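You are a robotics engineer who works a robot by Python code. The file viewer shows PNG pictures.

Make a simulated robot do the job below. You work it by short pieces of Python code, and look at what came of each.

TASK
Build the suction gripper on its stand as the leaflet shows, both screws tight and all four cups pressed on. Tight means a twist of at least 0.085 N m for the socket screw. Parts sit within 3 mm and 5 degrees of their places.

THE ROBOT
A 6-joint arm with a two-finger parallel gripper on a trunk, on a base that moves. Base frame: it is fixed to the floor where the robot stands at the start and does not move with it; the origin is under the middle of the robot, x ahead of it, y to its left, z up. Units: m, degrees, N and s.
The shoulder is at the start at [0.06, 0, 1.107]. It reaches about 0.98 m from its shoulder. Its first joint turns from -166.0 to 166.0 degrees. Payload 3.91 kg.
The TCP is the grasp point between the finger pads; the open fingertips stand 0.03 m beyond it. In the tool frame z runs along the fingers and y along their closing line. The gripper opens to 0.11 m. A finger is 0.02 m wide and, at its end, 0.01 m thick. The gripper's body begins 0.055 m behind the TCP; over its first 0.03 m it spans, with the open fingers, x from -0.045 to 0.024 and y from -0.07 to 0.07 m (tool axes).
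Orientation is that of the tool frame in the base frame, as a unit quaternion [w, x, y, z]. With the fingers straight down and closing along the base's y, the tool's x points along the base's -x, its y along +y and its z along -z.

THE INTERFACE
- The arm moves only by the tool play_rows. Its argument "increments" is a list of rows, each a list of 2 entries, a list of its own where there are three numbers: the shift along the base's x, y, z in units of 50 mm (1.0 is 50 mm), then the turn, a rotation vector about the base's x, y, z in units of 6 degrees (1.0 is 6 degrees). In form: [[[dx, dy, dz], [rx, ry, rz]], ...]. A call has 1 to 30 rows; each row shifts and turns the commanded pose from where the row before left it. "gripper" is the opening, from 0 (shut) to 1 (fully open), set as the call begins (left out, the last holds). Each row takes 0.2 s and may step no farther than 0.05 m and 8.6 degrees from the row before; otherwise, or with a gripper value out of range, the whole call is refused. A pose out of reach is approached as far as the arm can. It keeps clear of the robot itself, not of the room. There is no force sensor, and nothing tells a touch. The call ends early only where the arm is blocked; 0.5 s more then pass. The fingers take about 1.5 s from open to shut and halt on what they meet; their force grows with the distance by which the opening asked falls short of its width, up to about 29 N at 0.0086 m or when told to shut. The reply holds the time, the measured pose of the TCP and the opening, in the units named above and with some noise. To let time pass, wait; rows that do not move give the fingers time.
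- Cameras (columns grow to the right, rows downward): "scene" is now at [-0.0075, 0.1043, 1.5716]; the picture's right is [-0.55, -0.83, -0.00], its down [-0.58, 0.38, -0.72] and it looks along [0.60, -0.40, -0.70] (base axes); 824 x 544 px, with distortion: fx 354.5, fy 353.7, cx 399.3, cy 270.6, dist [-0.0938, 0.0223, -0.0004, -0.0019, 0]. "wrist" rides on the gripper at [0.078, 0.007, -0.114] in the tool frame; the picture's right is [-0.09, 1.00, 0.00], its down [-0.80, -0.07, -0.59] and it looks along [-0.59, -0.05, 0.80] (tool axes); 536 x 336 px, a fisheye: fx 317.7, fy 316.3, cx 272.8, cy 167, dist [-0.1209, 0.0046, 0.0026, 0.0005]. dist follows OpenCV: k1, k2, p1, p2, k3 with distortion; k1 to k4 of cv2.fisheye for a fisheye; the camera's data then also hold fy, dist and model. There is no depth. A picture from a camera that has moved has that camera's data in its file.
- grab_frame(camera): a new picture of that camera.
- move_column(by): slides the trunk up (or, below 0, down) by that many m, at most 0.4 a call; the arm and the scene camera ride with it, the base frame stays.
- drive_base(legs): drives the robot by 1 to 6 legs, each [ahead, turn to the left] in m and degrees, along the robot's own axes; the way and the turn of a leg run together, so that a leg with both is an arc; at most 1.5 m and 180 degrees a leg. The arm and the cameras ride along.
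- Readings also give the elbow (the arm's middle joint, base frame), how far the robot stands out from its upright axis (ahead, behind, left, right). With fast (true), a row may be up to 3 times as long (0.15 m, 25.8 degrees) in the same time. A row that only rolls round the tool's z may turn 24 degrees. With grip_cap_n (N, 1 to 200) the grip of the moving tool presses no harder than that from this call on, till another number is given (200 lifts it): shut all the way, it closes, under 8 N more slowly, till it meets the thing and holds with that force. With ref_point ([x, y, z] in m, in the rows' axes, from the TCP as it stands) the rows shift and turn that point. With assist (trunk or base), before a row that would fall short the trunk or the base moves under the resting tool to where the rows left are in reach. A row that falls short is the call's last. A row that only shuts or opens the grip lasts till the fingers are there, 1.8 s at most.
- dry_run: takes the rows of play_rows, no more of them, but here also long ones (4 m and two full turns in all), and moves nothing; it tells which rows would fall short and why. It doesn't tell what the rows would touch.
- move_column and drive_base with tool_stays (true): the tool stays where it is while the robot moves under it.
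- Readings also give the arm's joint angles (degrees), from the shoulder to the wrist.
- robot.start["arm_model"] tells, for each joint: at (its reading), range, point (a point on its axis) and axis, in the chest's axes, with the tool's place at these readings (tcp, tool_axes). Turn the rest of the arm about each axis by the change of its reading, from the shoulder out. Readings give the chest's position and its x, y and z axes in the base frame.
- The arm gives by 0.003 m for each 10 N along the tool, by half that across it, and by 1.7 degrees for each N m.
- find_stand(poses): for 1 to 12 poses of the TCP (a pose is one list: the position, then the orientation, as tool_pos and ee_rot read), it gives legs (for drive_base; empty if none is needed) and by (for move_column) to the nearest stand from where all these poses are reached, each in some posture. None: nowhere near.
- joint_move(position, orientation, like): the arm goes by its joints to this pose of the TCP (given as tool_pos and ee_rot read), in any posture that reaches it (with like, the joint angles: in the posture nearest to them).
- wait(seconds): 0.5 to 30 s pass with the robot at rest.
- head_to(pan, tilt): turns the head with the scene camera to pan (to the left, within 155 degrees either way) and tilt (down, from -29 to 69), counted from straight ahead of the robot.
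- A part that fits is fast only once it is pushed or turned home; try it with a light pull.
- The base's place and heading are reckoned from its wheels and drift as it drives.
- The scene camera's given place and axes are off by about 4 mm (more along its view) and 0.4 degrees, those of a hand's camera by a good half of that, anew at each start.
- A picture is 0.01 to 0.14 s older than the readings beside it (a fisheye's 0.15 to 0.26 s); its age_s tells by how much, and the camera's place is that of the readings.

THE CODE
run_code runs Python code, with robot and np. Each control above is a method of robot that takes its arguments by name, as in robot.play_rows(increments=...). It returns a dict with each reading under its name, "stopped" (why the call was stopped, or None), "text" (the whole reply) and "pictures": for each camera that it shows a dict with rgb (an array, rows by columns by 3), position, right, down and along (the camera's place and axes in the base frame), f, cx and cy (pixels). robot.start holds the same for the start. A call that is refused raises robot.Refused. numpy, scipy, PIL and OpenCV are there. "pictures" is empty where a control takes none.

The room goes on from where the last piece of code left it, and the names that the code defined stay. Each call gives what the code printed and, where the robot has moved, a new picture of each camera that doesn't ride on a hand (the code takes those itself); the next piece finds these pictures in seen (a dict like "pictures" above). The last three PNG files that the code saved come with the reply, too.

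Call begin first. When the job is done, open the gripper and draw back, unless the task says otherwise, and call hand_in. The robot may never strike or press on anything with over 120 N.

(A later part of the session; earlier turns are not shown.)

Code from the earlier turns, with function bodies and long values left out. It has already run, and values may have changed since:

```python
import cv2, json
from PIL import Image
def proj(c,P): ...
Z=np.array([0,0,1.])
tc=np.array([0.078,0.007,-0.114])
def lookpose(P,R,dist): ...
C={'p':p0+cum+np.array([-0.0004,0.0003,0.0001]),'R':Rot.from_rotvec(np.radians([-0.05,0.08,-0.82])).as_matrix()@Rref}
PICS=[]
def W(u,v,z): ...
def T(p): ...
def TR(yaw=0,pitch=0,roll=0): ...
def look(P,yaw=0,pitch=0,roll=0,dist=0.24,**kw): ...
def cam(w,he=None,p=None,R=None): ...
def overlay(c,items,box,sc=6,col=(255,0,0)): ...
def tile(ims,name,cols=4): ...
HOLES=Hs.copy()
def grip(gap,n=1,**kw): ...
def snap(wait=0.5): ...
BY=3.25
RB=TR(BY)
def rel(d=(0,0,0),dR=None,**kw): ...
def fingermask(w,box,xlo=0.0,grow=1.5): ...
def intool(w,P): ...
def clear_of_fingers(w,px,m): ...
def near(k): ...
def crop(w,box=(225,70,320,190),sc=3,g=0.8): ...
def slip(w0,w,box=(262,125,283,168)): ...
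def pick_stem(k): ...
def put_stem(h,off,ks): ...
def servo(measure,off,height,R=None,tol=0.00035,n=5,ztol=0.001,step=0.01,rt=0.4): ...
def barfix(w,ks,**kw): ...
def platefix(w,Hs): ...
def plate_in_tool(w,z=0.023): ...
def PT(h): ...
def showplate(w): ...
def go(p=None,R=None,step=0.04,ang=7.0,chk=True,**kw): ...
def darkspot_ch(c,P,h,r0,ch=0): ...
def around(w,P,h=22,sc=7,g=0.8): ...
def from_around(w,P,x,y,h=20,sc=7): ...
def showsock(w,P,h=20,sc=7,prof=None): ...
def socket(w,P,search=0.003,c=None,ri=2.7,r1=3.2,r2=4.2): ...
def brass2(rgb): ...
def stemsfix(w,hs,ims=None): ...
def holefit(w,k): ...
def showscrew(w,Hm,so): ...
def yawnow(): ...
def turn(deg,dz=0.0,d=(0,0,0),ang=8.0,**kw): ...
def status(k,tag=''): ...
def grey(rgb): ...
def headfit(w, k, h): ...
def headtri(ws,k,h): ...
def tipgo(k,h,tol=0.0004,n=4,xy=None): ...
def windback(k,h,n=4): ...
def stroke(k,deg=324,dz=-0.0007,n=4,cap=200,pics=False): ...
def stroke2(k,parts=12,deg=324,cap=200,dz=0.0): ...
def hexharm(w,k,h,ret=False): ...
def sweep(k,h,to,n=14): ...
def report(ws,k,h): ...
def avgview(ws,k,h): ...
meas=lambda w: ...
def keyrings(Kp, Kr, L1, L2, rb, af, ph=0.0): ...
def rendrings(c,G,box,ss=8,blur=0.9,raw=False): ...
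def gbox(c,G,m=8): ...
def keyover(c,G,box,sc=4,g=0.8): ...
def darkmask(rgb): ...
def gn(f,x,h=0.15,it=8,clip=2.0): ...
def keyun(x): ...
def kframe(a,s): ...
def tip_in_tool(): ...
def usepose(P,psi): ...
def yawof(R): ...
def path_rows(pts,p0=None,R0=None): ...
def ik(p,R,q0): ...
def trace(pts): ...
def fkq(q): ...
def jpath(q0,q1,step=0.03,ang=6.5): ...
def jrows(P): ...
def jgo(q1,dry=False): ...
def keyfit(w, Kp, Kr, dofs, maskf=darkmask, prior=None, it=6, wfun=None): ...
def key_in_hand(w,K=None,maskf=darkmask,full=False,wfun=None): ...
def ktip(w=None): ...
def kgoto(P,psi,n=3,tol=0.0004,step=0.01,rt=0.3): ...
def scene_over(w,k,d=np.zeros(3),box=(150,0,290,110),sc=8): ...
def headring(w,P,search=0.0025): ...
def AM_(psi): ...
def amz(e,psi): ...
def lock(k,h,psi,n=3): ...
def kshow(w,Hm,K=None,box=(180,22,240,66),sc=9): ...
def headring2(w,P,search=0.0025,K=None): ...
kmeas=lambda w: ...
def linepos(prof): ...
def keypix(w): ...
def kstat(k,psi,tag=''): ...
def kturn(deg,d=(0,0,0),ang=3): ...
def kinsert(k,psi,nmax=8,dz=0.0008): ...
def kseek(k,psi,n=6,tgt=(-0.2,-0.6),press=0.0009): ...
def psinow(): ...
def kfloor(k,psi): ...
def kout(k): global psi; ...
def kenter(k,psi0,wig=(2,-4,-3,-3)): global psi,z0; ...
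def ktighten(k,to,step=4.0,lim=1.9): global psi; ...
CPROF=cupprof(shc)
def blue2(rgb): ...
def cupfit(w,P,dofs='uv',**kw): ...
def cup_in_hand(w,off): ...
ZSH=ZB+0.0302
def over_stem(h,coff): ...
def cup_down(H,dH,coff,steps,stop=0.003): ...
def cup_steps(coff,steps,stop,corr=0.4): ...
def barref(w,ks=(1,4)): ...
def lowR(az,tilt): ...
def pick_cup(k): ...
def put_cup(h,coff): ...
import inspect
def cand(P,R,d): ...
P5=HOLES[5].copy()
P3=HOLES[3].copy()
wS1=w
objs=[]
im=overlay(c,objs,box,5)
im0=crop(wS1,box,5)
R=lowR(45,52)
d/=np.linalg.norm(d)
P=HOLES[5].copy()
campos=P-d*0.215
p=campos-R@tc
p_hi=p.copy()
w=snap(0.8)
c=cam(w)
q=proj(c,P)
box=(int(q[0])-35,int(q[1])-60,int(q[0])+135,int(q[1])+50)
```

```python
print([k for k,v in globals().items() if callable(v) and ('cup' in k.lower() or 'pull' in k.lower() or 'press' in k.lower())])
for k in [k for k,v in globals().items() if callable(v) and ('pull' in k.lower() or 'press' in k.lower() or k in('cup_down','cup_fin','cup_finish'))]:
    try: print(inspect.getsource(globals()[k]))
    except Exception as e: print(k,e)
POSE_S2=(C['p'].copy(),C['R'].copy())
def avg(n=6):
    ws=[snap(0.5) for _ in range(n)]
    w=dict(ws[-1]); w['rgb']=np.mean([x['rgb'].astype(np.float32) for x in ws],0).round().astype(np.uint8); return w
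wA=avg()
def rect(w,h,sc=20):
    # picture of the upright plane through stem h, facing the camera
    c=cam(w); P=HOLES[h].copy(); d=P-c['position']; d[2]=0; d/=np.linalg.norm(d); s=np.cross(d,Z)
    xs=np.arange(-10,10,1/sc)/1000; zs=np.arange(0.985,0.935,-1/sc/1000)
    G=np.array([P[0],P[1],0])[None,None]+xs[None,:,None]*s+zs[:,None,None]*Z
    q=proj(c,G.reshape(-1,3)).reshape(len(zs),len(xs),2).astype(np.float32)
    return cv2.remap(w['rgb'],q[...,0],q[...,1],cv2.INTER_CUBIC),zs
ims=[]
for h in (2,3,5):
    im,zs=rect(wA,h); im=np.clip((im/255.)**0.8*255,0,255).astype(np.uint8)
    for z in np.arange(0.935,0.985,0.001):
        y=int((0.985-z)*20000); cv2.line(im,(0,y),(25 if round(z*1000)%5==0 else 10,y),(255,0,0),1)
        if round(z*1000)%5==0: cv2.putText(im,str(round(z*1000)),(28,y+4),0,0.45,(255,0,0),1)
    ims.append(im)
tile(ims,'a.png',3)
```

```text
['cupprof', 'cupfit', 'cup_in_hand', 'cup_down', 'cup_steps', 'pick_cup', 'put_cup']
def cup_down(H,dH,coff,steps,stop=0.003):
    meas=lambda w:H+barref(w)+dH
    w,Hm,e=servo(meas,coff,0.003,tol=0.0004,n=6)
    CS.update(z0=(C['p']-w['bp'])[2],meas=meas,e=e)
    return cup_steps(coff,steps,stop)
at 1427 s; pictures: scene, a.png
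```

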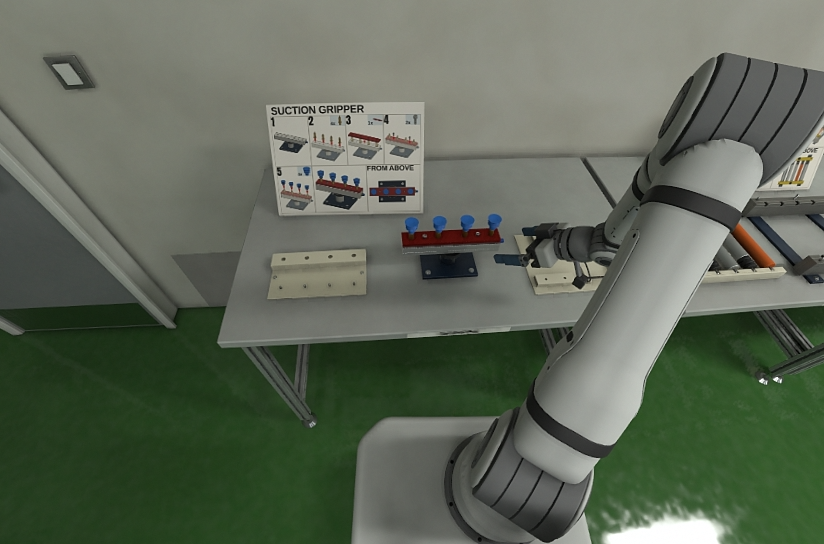

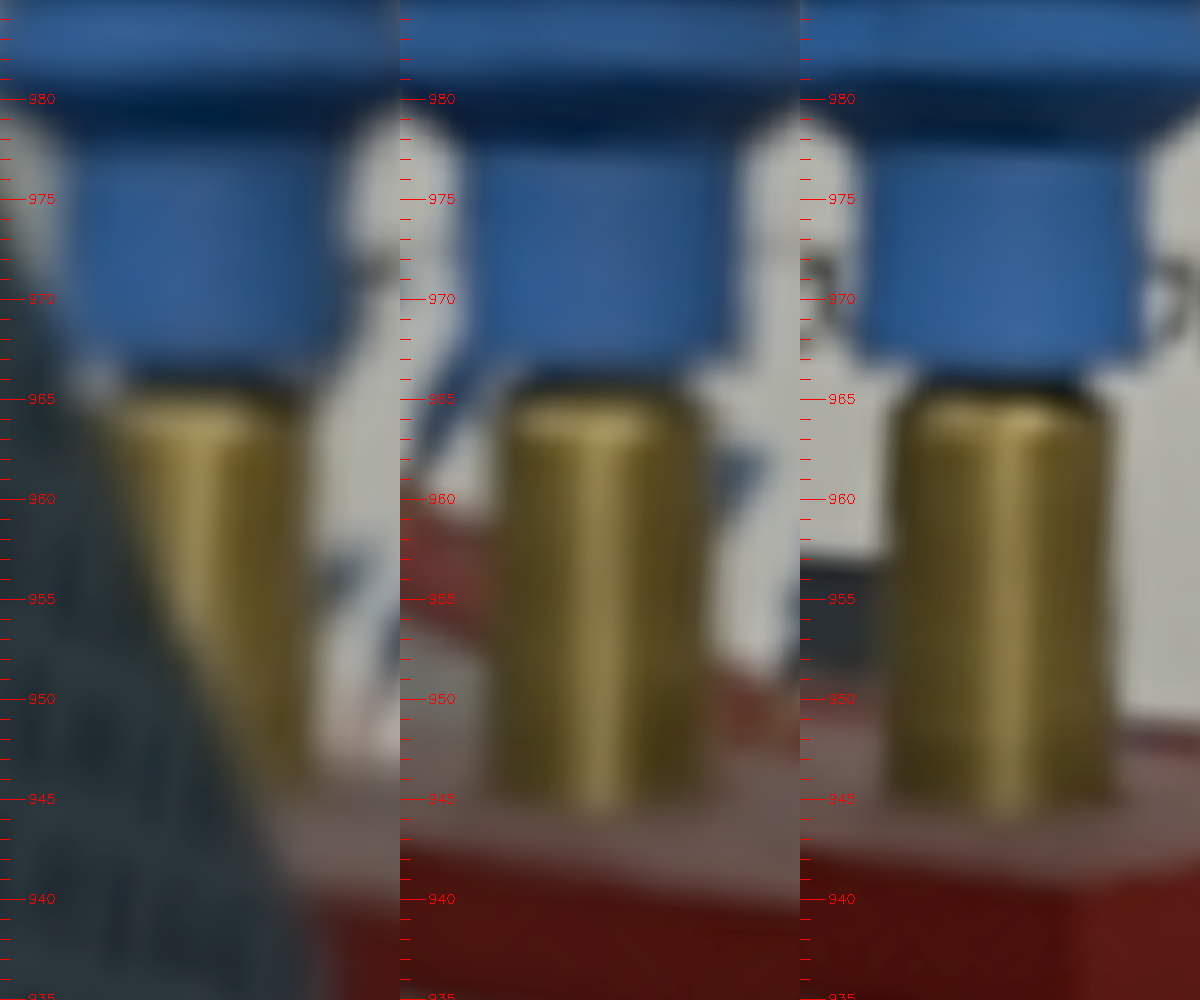

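```python
out=[]
for i,w in enumerate(PICS):
    if w.get('model')!='fisheye': continue
    try: c=cam(w)
    except Exception: continue
    if c['along'][2]>-0.55: out.append((i,np.round(T(c['position']),2).tolist(),round(float(c['along'][2]),2)))
print(out)
```

```text
(26, [0.42, -0.52, 1.0], -0.4), (29, [0.51, -0.47, 1.03], -0.4), (129, [0.46, -0.16, 1.09], -0.39), (130, [0.46, -0.16, 1.09], -0.39), (131, [0.46, -0.26, 1.09], -0.39), (135, [0.42, -0.42, 0.97], -0.27), (405, [0.43, -0.54, 0.97], -0.33), (417, [0.58, -0.13, 1.12], -0.44), (418, [0.58, -0.13, 1.07], -0.44), (419, [0.58, -0.13, 1.07], -0.44), (420, [0.58, -0.13, 1.07], -0.44), (421, [0.58, -0.13, 1.07], -0.44), (422, [0.58, -0.13, 1.07], -0.44), (423, [0.58, -0.13, 1.06], -0.44), (424, [0.58, -0.13, 1.06], -0.44), (425, [0.58, -0.13, 1.06], -0.44), (426, [0.58, -0.13, 1.06], -0.44), (427, [0.58, -0.13, 1.06], -0.44), (428, [0.58, -0.13, 1.06], -0.44), (429, [0.58, -0.13, 1.06], -0.44), (430, [0.58, -0.13, 1.06], -0.44), (431, [0.58, -0.13, 1.06], -0.44), (432, [0.58, -0.13, 1.06], -0.44), (433, [0.58, -0.13, 1.06], -0.43), (434, [0.58, -0.13, 1.06], -0.44), (435, [0.58, -0.14, 1.06], -0.44), (436, [0.58, -0.14, 1.06], -0.44), (437, [0.58, -0.14, 1.06], -0.44), (438, [0.58, -0.13, 1.06], -0.44), (439, [0.59, -0.13, 1.06], -0.44), (440, [0.59, -0.13, 1.06], -0.44), (441, [0.6, -0.12, 1.05], -0.44), (442, [0.6, -0.12, 1.05], -0.44), (443, [0.61, -0.11, 1.05], -0.44), (444, [0.61, -0.11, 1.05], -0.44), (445, [0.62, -0.11, 1.06], -0.44), (446, [0.62, -0.11, 1.05], -0.44), (447, [0.63, -0.1, 1.05], -0.44), (448, [0.64, -0.1, 1.06], -0.44), (449, [0.64, -0.1, 1.05], -0.44), (450, [0.65, -0.1, 1.05], -0.44), (451, [0.66, -0.1, 1.05], -0.44), (452, [0.66, -0.1, 1.05], -0.44), (453, [0.67, -0.1, 1.05], -0.44), (454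, [0.68, -0.1, 1.06], -0.44), (455, [0.67, -0.1, 1.05], -0.44), (456, [0.67, -0.1, 1.06], -0.44), (457, [0.67, -0.1, 1.06], -0.44), (458, [0.56, -0.15, 1.07], -0.44), (459, [0.56, -0.15, 1.06], -0.44), (460, [0.56, -0.15, 1.06], -0.44), (461, [0.56, -0.15, 1.06], -0.44), (462, [0.56, -0.15, 1.06], -0.44), (463, [0.56, -0.15, 1.06], -0.44), (464, [0.56, -0.15, 1.06], -0.44), (465, [0.56, -0.15, 1.06], -0.44), (466, [0.56, -0.15, 1.06], -0.44), (467, [0.56, -0.15, 1.06], -0.44), (468, [0.56, -0.15, 1.06], -0.44), (469, [0.56, -0.15, 1.06], -0.44), (470, [0.56, -0.15, 1.06], -0.44), (471, [0.57, -0.15, 1.06], -0.44), (472, [0.56, -0.15, 1.06], -0.44), (473, [0.56, -0.15, 1.06], -0.44), (474, [0.56, -0.15, 1.06], -0.44), (475, [0.56, -0.15, 1.06], -0.44), (476, [0.56, -0.15, 1.06], -0.44), (477, [0.56, -0.15, 1.06], -0.44), (478, [0.56, -0.15, 1.06], -0.44), (479, [0.56, -0.15, 1.06], -0.43), (480, [0.57, -0.15, 1.06], -0.43), (481, [0.57, -0.15, 1.06], -0.44), (482, [0.57, -0.15, 1.06], -0.43), (483, [0.57, -0.15, 1.06], -0.44), (484, [0.57, -0.15, 1.06], -0.44), (485, [0.57, -0.15, 1.06], -0.44), (486, [0.57, -0.15, 1.06], -0.44), (487, [0.57, -0.15, 1.06], -0.44), (488, [0.57, -0.15, 1.06], -0.44), (489, [0.57, -0.15, 1.06], -0.44), (490, [0.57, -0.15, 1.06], -0.44), (491, [0.57, -0.14, 1.06], -0.44), (492, [0.57, -0.14, 1.06], -0.43), (493, [0.58, -0.13, 1.06], -0.43), (494, [0.58, -0.13, 1.06], -0.43), (495, [0.59, -0.13, 1.06], -0.44), (496, [0.59, -0.12, 1.06], -0.43), (497, [0.6, -0.12, 1.06], -0.44), (498, [0.61, -0.11, 1.06], -0.44), (499, [0.61, -0.11, 1.06], -0.44), (500, [0.62, -0.11, 1.06], -0.43), (501, [0.62, -0.11, 1.06], -0.44), (502, [0.63, -0.1, 1.06], -0.44), (503, [0.63, -0.1, 1.06], -0.44), (504, [0.64, -0.1, 1.06], -0.44), (505, [0.65, -0.1, 1.06], -0.44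), (506, [0.65, -0.1, 1.06], -0.44), (507, [0.66, -0.1, 1.06], -0.44), (508, [0.67, -0.1, 1.06], -0.44), (509, [0.67, -0.1, 1.06], -0.44), (510, [0.67, -0.1, 1.06], -0.44), (511, [0.67, -0.1, 1.05], -0.44), (512, [0.67, -0.1, 1.05], -0.44), (513, [0.67, -0.1, 1.05], -0.44), (514, [0.67, -0.1, 1.05], -0.44), (515, [0.68, -0.1, 1.05], -0.44), (516, [0.69, -0.1, 1.05], -0.44), (517, [0.69, -0.1, 1.05], -0.44), (518, [0.69, -0.1, 1.05], -0.44), (519, [0.69, -0.1, 1.06], -0.44), (520, [0.69, -0.1, 1.06], -0.44), (521, [0.57, -0.15, 1.07], -0.44), (522, [0.57, -0.15, 1.06], -0.44), (523, [0.57, -0.15, 1.06], -0.44), (524, [0.57, -0.15, 1.06], -0.44), (525, [0.57, -0.15, 1.06], -0.44), (526, [0.57, -0.15, 1.06], -0.44), (527, [0.57, -0.15, 1.06], -0.44), (528, [0.57, -0.15, 1.06], -0.44), (529, [0.57, -0.15, 1.06], -0.44), (530, [0.57, -0.15, 1.06], -0.44), (531, [0.57, -0.15, 1.06], -0.44), (532, [0.57, -0.15, 1.06], -0.44), (533, [0.57, -0.14, 1.05], -0.44), (534, [0.58, -0.13, 1.05], -0.43), (535, [0.59, -0.13, 1.05], -0.44), (536, [0.59, -0.12, 1.05], -0.43), (537, [0.6, -0.12, 1.06], -0.44), (538, [0.61, -0.11, 1.05], -0.43), (539, [0.61, -0.11, 1.05], -0.44), (540, [0.62, -0.11, 1.06], -0.44), (541, [0.63, -0.11, 1.05], -0.44), (542, [0.64, -0.1, 1.05], -0.44), (543, [0.65, -0.1, 1.05], -0.44), (544, [0.66, -0.1, 1.05], -0.44), (545, [0.66, -0.1, 1.05], -0.44), (546, [0.67, -0.1, 1.05], -0.44), (547, [0.68, -0.1, 1.05], -0.43), (548, [0.68, -0.1, 1.05], -0.44), (549, [0.68, -0.1, 1.06], -0.44), (550, [0.59, -0.13, 1.11], -0.44), (551, [0.56, -0.02, 1.07], -0.44), (552, [0.56, -0.02, 1.07], -0.44), (553, [0.56, -0.02, 1.07], -0.44), (554, [0.56, -0.02, 1.06], -0.45), (555, [0.56, -0.02, 1.06], -0.44), (556, [0.56, -0.02, 1.06], -0.44), (557, [0.56, -0.02, 1.06], -0.44), (558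, [0.56, -0.02, 1.06], -0.44), (559, [0.56, -0.02, 1.06], -0.44), (560, [0.56, -0.02, 1.06], -0.44), (561, [0.56, -0.02, 1.06], -0.44), (562, [0.56, -0.02, 1.06], -0.44), (563, [0.56, -0.02, 1.06], -0.45), (564, [0.56, -0.02, 1.06], -0.45), (565, [0.56, -0.02, 1.06], -0.45), (566, [0.56, -0.02, 1.06], -0.45), (567, [0.56, -0.02, 1.06], -0.45), (568, [0.56, -0.02, 1.06], -0.45), (569, [0.56, -0.02, 1.06], -0.45), (570, [0.57, -0.01, 1.06], -0.44), (571, [0.58, -0.0, 1.06], -0.44), (572, [0.58, 0.0, 1.06], -0.44), (573, [0.59, 0.01, 1.06], -0.44), (574, [0.6, 0.01, 1.06], -0.44), (575, [0.6, 0.01, 1.06], -0.44), (576, [0.61, 0.02, 1.06], -0.45), (577, [0.62, 0.02, 1.06], -0.44), (578, [0.63, 0.02, 1.06], -0.44), (579, [0.64, 0.03, 1.06], -0.44), (580, [0.64, 0.03, 1.06], -0.44), (581, [0.65, 0.03, 1.06], -0.45), (582, [0.66, 0.03, 1.06], -0.45), (583, [0.67, 0.03, 1.06], -0.45), (584, [0.68, 0.03, 1.06], -0.45), (585, [0.69, 0.02, 1.06], -0.44), (586, [0.68, 0.03, 1.06], -0.45), (587, [0.68, 0.03, 1.06], -0.45), (588, [0.56, -0.02, 1.07], -0.45), (589, [0.56, -0.02, 1.06], -0.45), (590, [0.56, -0.02, 1.06], -0.45), (591, [0.56, -0.02, 1.06], -0.45), (592, [0.56, -0.02, 1.06], -0.45), (593, [0.56, -0.02, 1.06], -0.45), (594, [0.56, -0.02, 1.06], -0.45), (595, [0.56, -0.02, 1.06], -0.45), (596, [0.56, -0.02, 1.06], -0.45), (597, [0.56, -0.02, 1.06], -0.45), (598, [0.56, -0.02, 1.06], -0.45), (599, [0.56, -0.02, 1.06], -0.45), (600, [0.56, -0.02, 1.06], -0.45), (601, [0.57, -0.02, 1.06], -0.45), (602, [0.57, -0.01, 1.06], -0.44), (603, [0.57, -0.01, 1.06], -0.44), (604, [0.57, -0.02, 1.06], -0.45), (605, [0.57, -0.02, 1.06], -0.45), (606, [0.57, -0.02, 1.06], -0.45), (607, [0.57, -0.02, 1.06], -0.45), (608, [0.56, -0.02, 1.06], -0.45), (609, [0.56, -0.02, 1.06], -0.45), (610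, [0.56, -0.02, 1.06], -0.45), (611, [0.56, -0.02, 1.06], -0.45), (612, [0.56, -0.02, 1.06], -0.45), (613, [0.56, -0.02, 1.06], -0.45), (614, [0.57, -0.01, 1.06], -0.45), (615, [0.58, -0.01, 1.06], -0.44), (616, [0.58, -0.0, 1.06], -0.44), (617, [0.59, 0.0, 1.06], -0.44), (618, [0.59, 0.01, 1.06], -0.44), (619, [0.6, 0.01, 1.06], -0.45), (620, [0.61, 0.02, 1.06], -0.44), (621, [0.62, 0.02, 1.06], -0.44), (622, [0.63, 0.02, 1.06], -0.44), (623, [0.64, 0.02, 1.06], -0.44), (624, [0.64, 0.03, 1.06], -0.45), (625, [0.65, 0.03, 1.06], -0.44), (626, [0.66, 0.03, 1.06], -0.44), (627, [0.67, 0.03, 1.06], -0.44), (628, [0.67, 0.03, 1.06], -0.44), (629, [0.67, 0.03, 1.06], -0.45), (630, [0.67, 0.03, 1.06], -0.45), (631, [0.59, -0.13, 1.11], -0.45), (668, [0.54, 0.14, 1.03], -0.04), (751, [0.49, -0.39, 1.03], -0.03), (752, [0.51, -0.41, 0.97], -0.03), (753, [0.51, -0.41, 0.97], -0.03), (754, [0.51, -0.41, 0.97], -0.03), (755, [0.51, -0.41, 0.97], -0.03), (756, [0.51, -0.41, 0.97], -0.03), (757, [0.51, -0.41, 0.97], -0.03), (758, [0.51, -0.41, 0.97], -0.03)]
at 1427 s; pictures: none, as the robot has not moved
```

```python
def marks(im):
    im=np.clip((im/255.)**0.8*255,0,255).astype(np.uint8)
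    for z in np.arange(0.935,0.985,0.001):
        y=int((0.985-z)*12000); cv2.line(im,(0,y),(20 if round(z*1000)%5==0 else 8,y),(255,0,0),1)
        if round(z*1000)%5==0: cv2.putText(im,str(round(z*1000)),(22,y+4),0,0.4,(255,0,0),1)
    return im
ims=[marks(rect(PICS[i],h,12)[0]) for i,h in [(668,0),(668,2),(668,3),(417,5),(551,2),(751,5)]]
tile(ims,'a.png',6)
```

```text
at 1427 s; pictures: a.png
```

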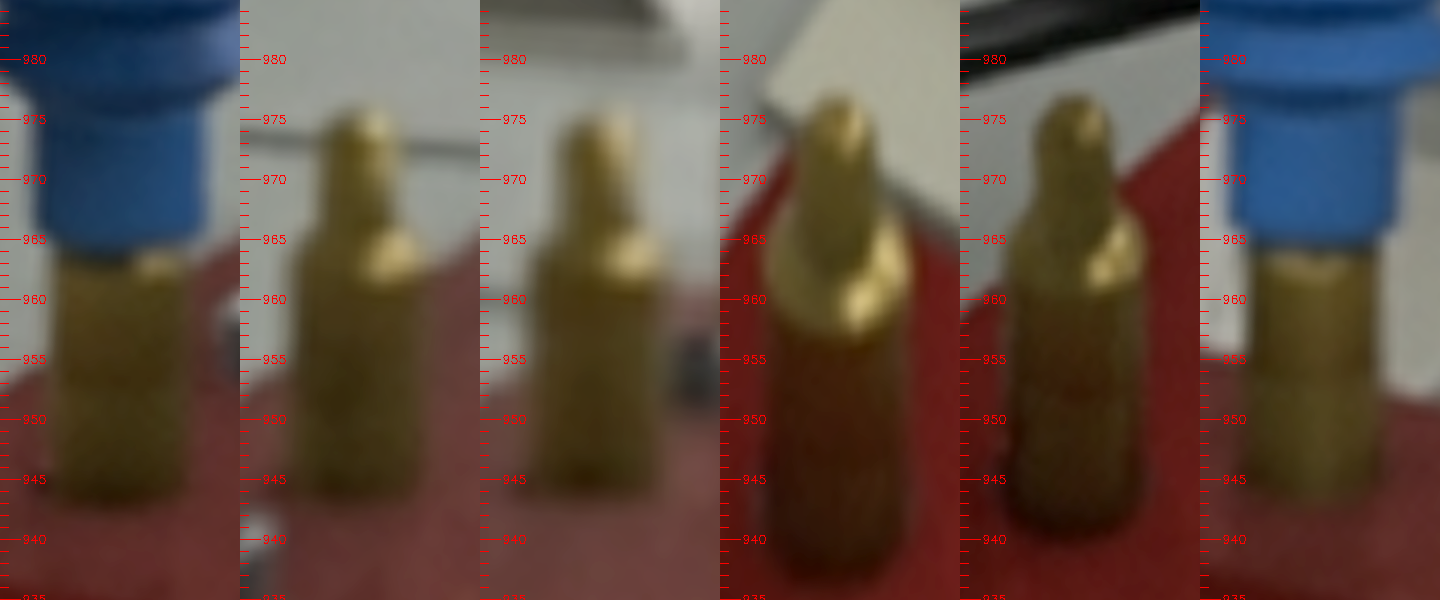

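```python
rel(Z*0.14,step=0.02)
go(W(0.58,-0.27,1.12),TR(45))
go(W(0.60,-0.17,1.13),RB)
Pm=(HOLES[0]+HOLES[5])/2+Z*0.02
w=look(Pm,BY,-20,0,0.30)
Image.fromarray(w['rgb'][::-1,::-1]).resize((1340,840),Image.BICUBIC).save('a.png')
print(T(C['p']))
```

```text
t 1428.4 cmd(uvz mm) [ 618.2 -314.5 1103.3] err [-0.2 -0.6 -0.2] rerr [-0.08 -0.13  0.25] gap 0.1096
t 1430.4 cmd(uvz mm) [ 580. -270. 1120.] err [0.7 0.5 0.2] rerr [-0.28  0.23 -0.21] gap 0.1096
t 1432.0 cmd(uvz mm) [ 600. -170. 1130.] err [-0.5 -0.   0.1] rerr [ 0.23  0.04 -0.11] gap 0.1096
t 1433.0 cmd(uvz mm) [ 568.8 -156.6 1091.2] err [-1.9 -0.6  1.1] rerr [-0.11 -0.28 -0.24] gap 0.1096
[ 0.5688 -0.1566  1.0912]
at 1433 s; pictures: scene, a.png
```

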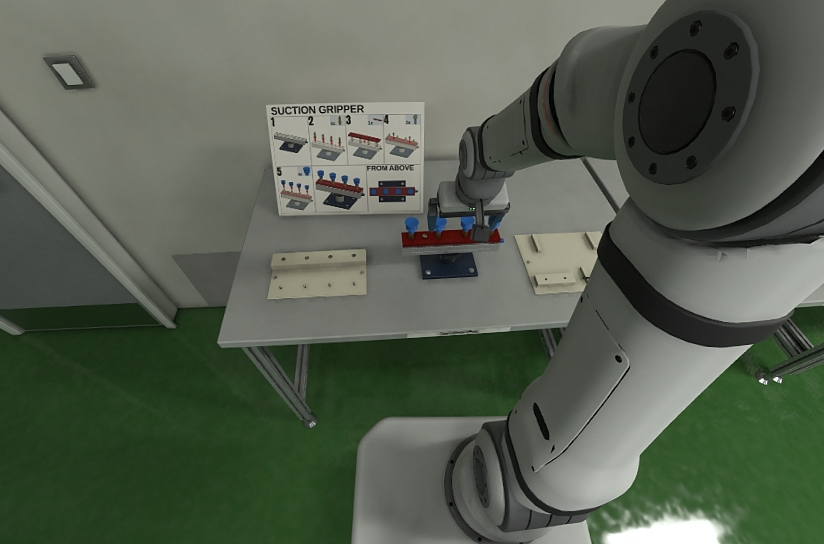

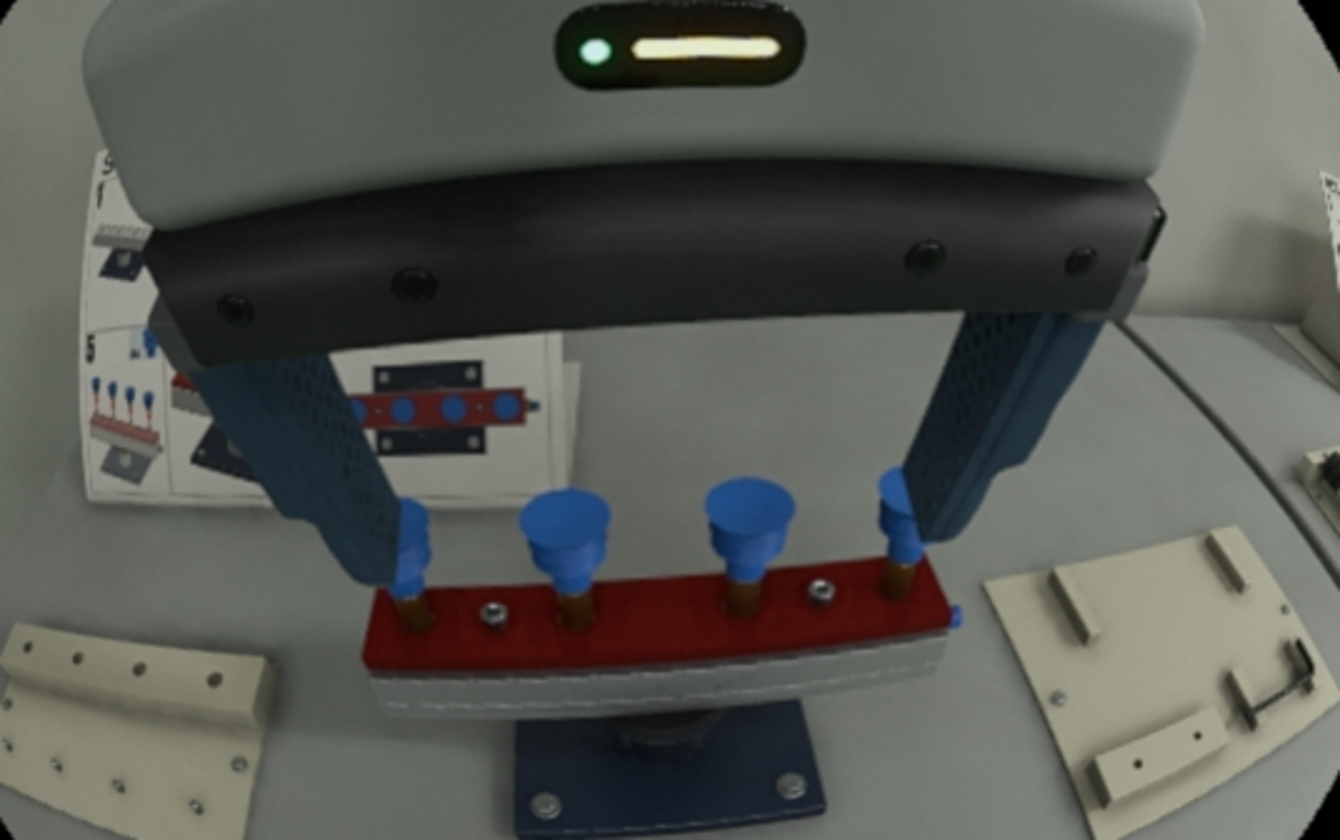

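```python
go(W(0.48,-0.17,1.17),RB)
robot.wait(seconds=2)
w=snap()
Image.fromarray(w['rgb'][::-1,::-1]).resize((1340,840),Image.BICUBIC).save('a.png')
print(T(C['p']),w['gap'])
```

```text
t 1434.5 cmd(uvz mm) [ 480. -170. 1170.] err [-0.9 -0.6 -0.2] rerr [ 0.4  -0.28 -0.11] gap 0.1096
[ 0.48 -0.17  1.17] 0.1096
at 1437 s; pictures: scene, a.png
```

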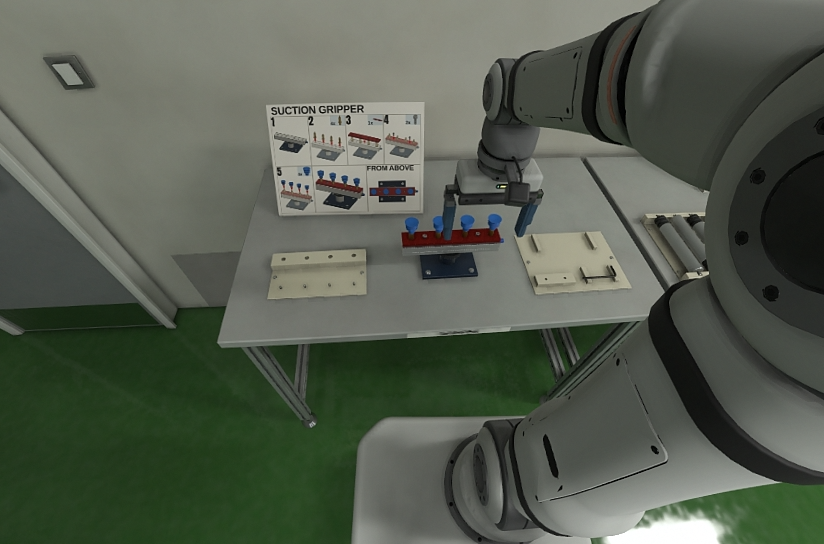

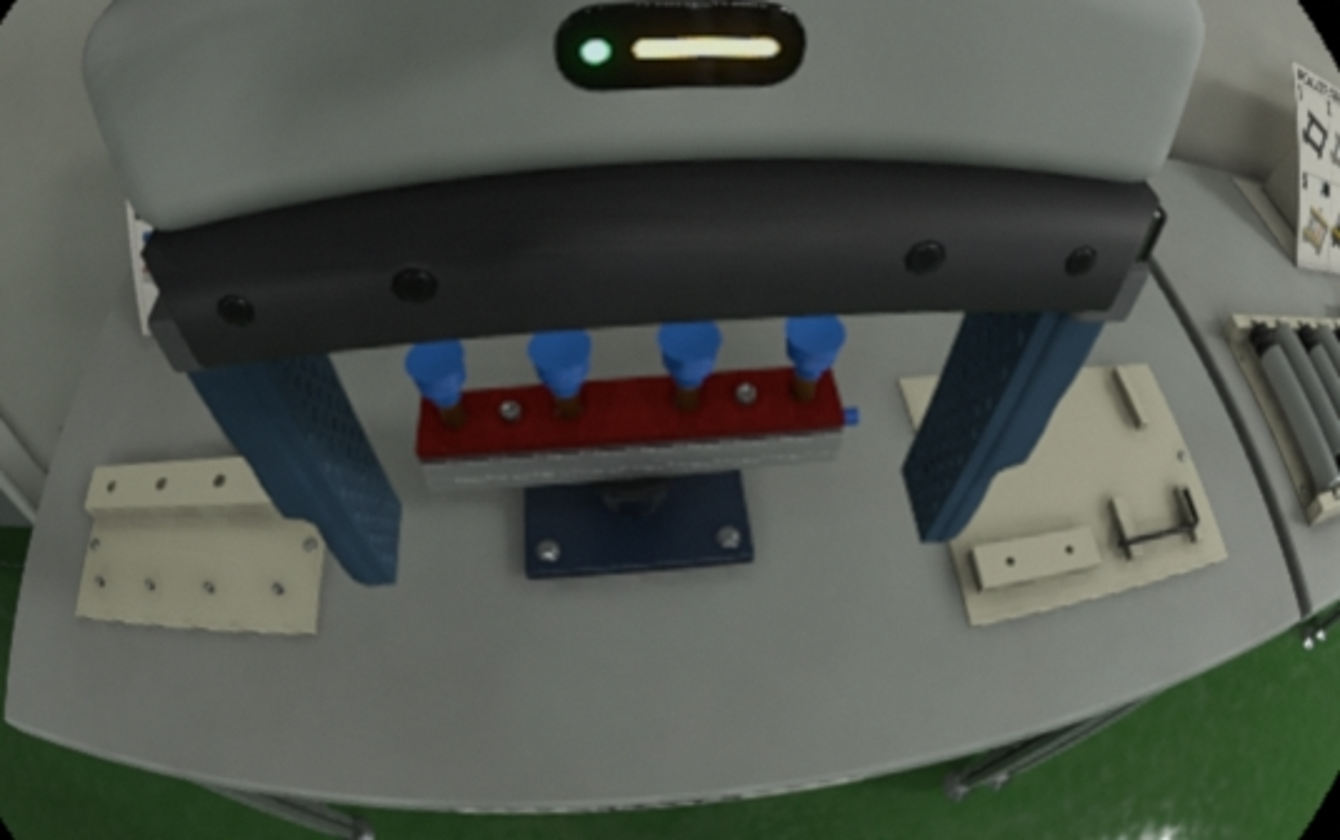

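Request:
hand_in()

```text
Handed in.
```

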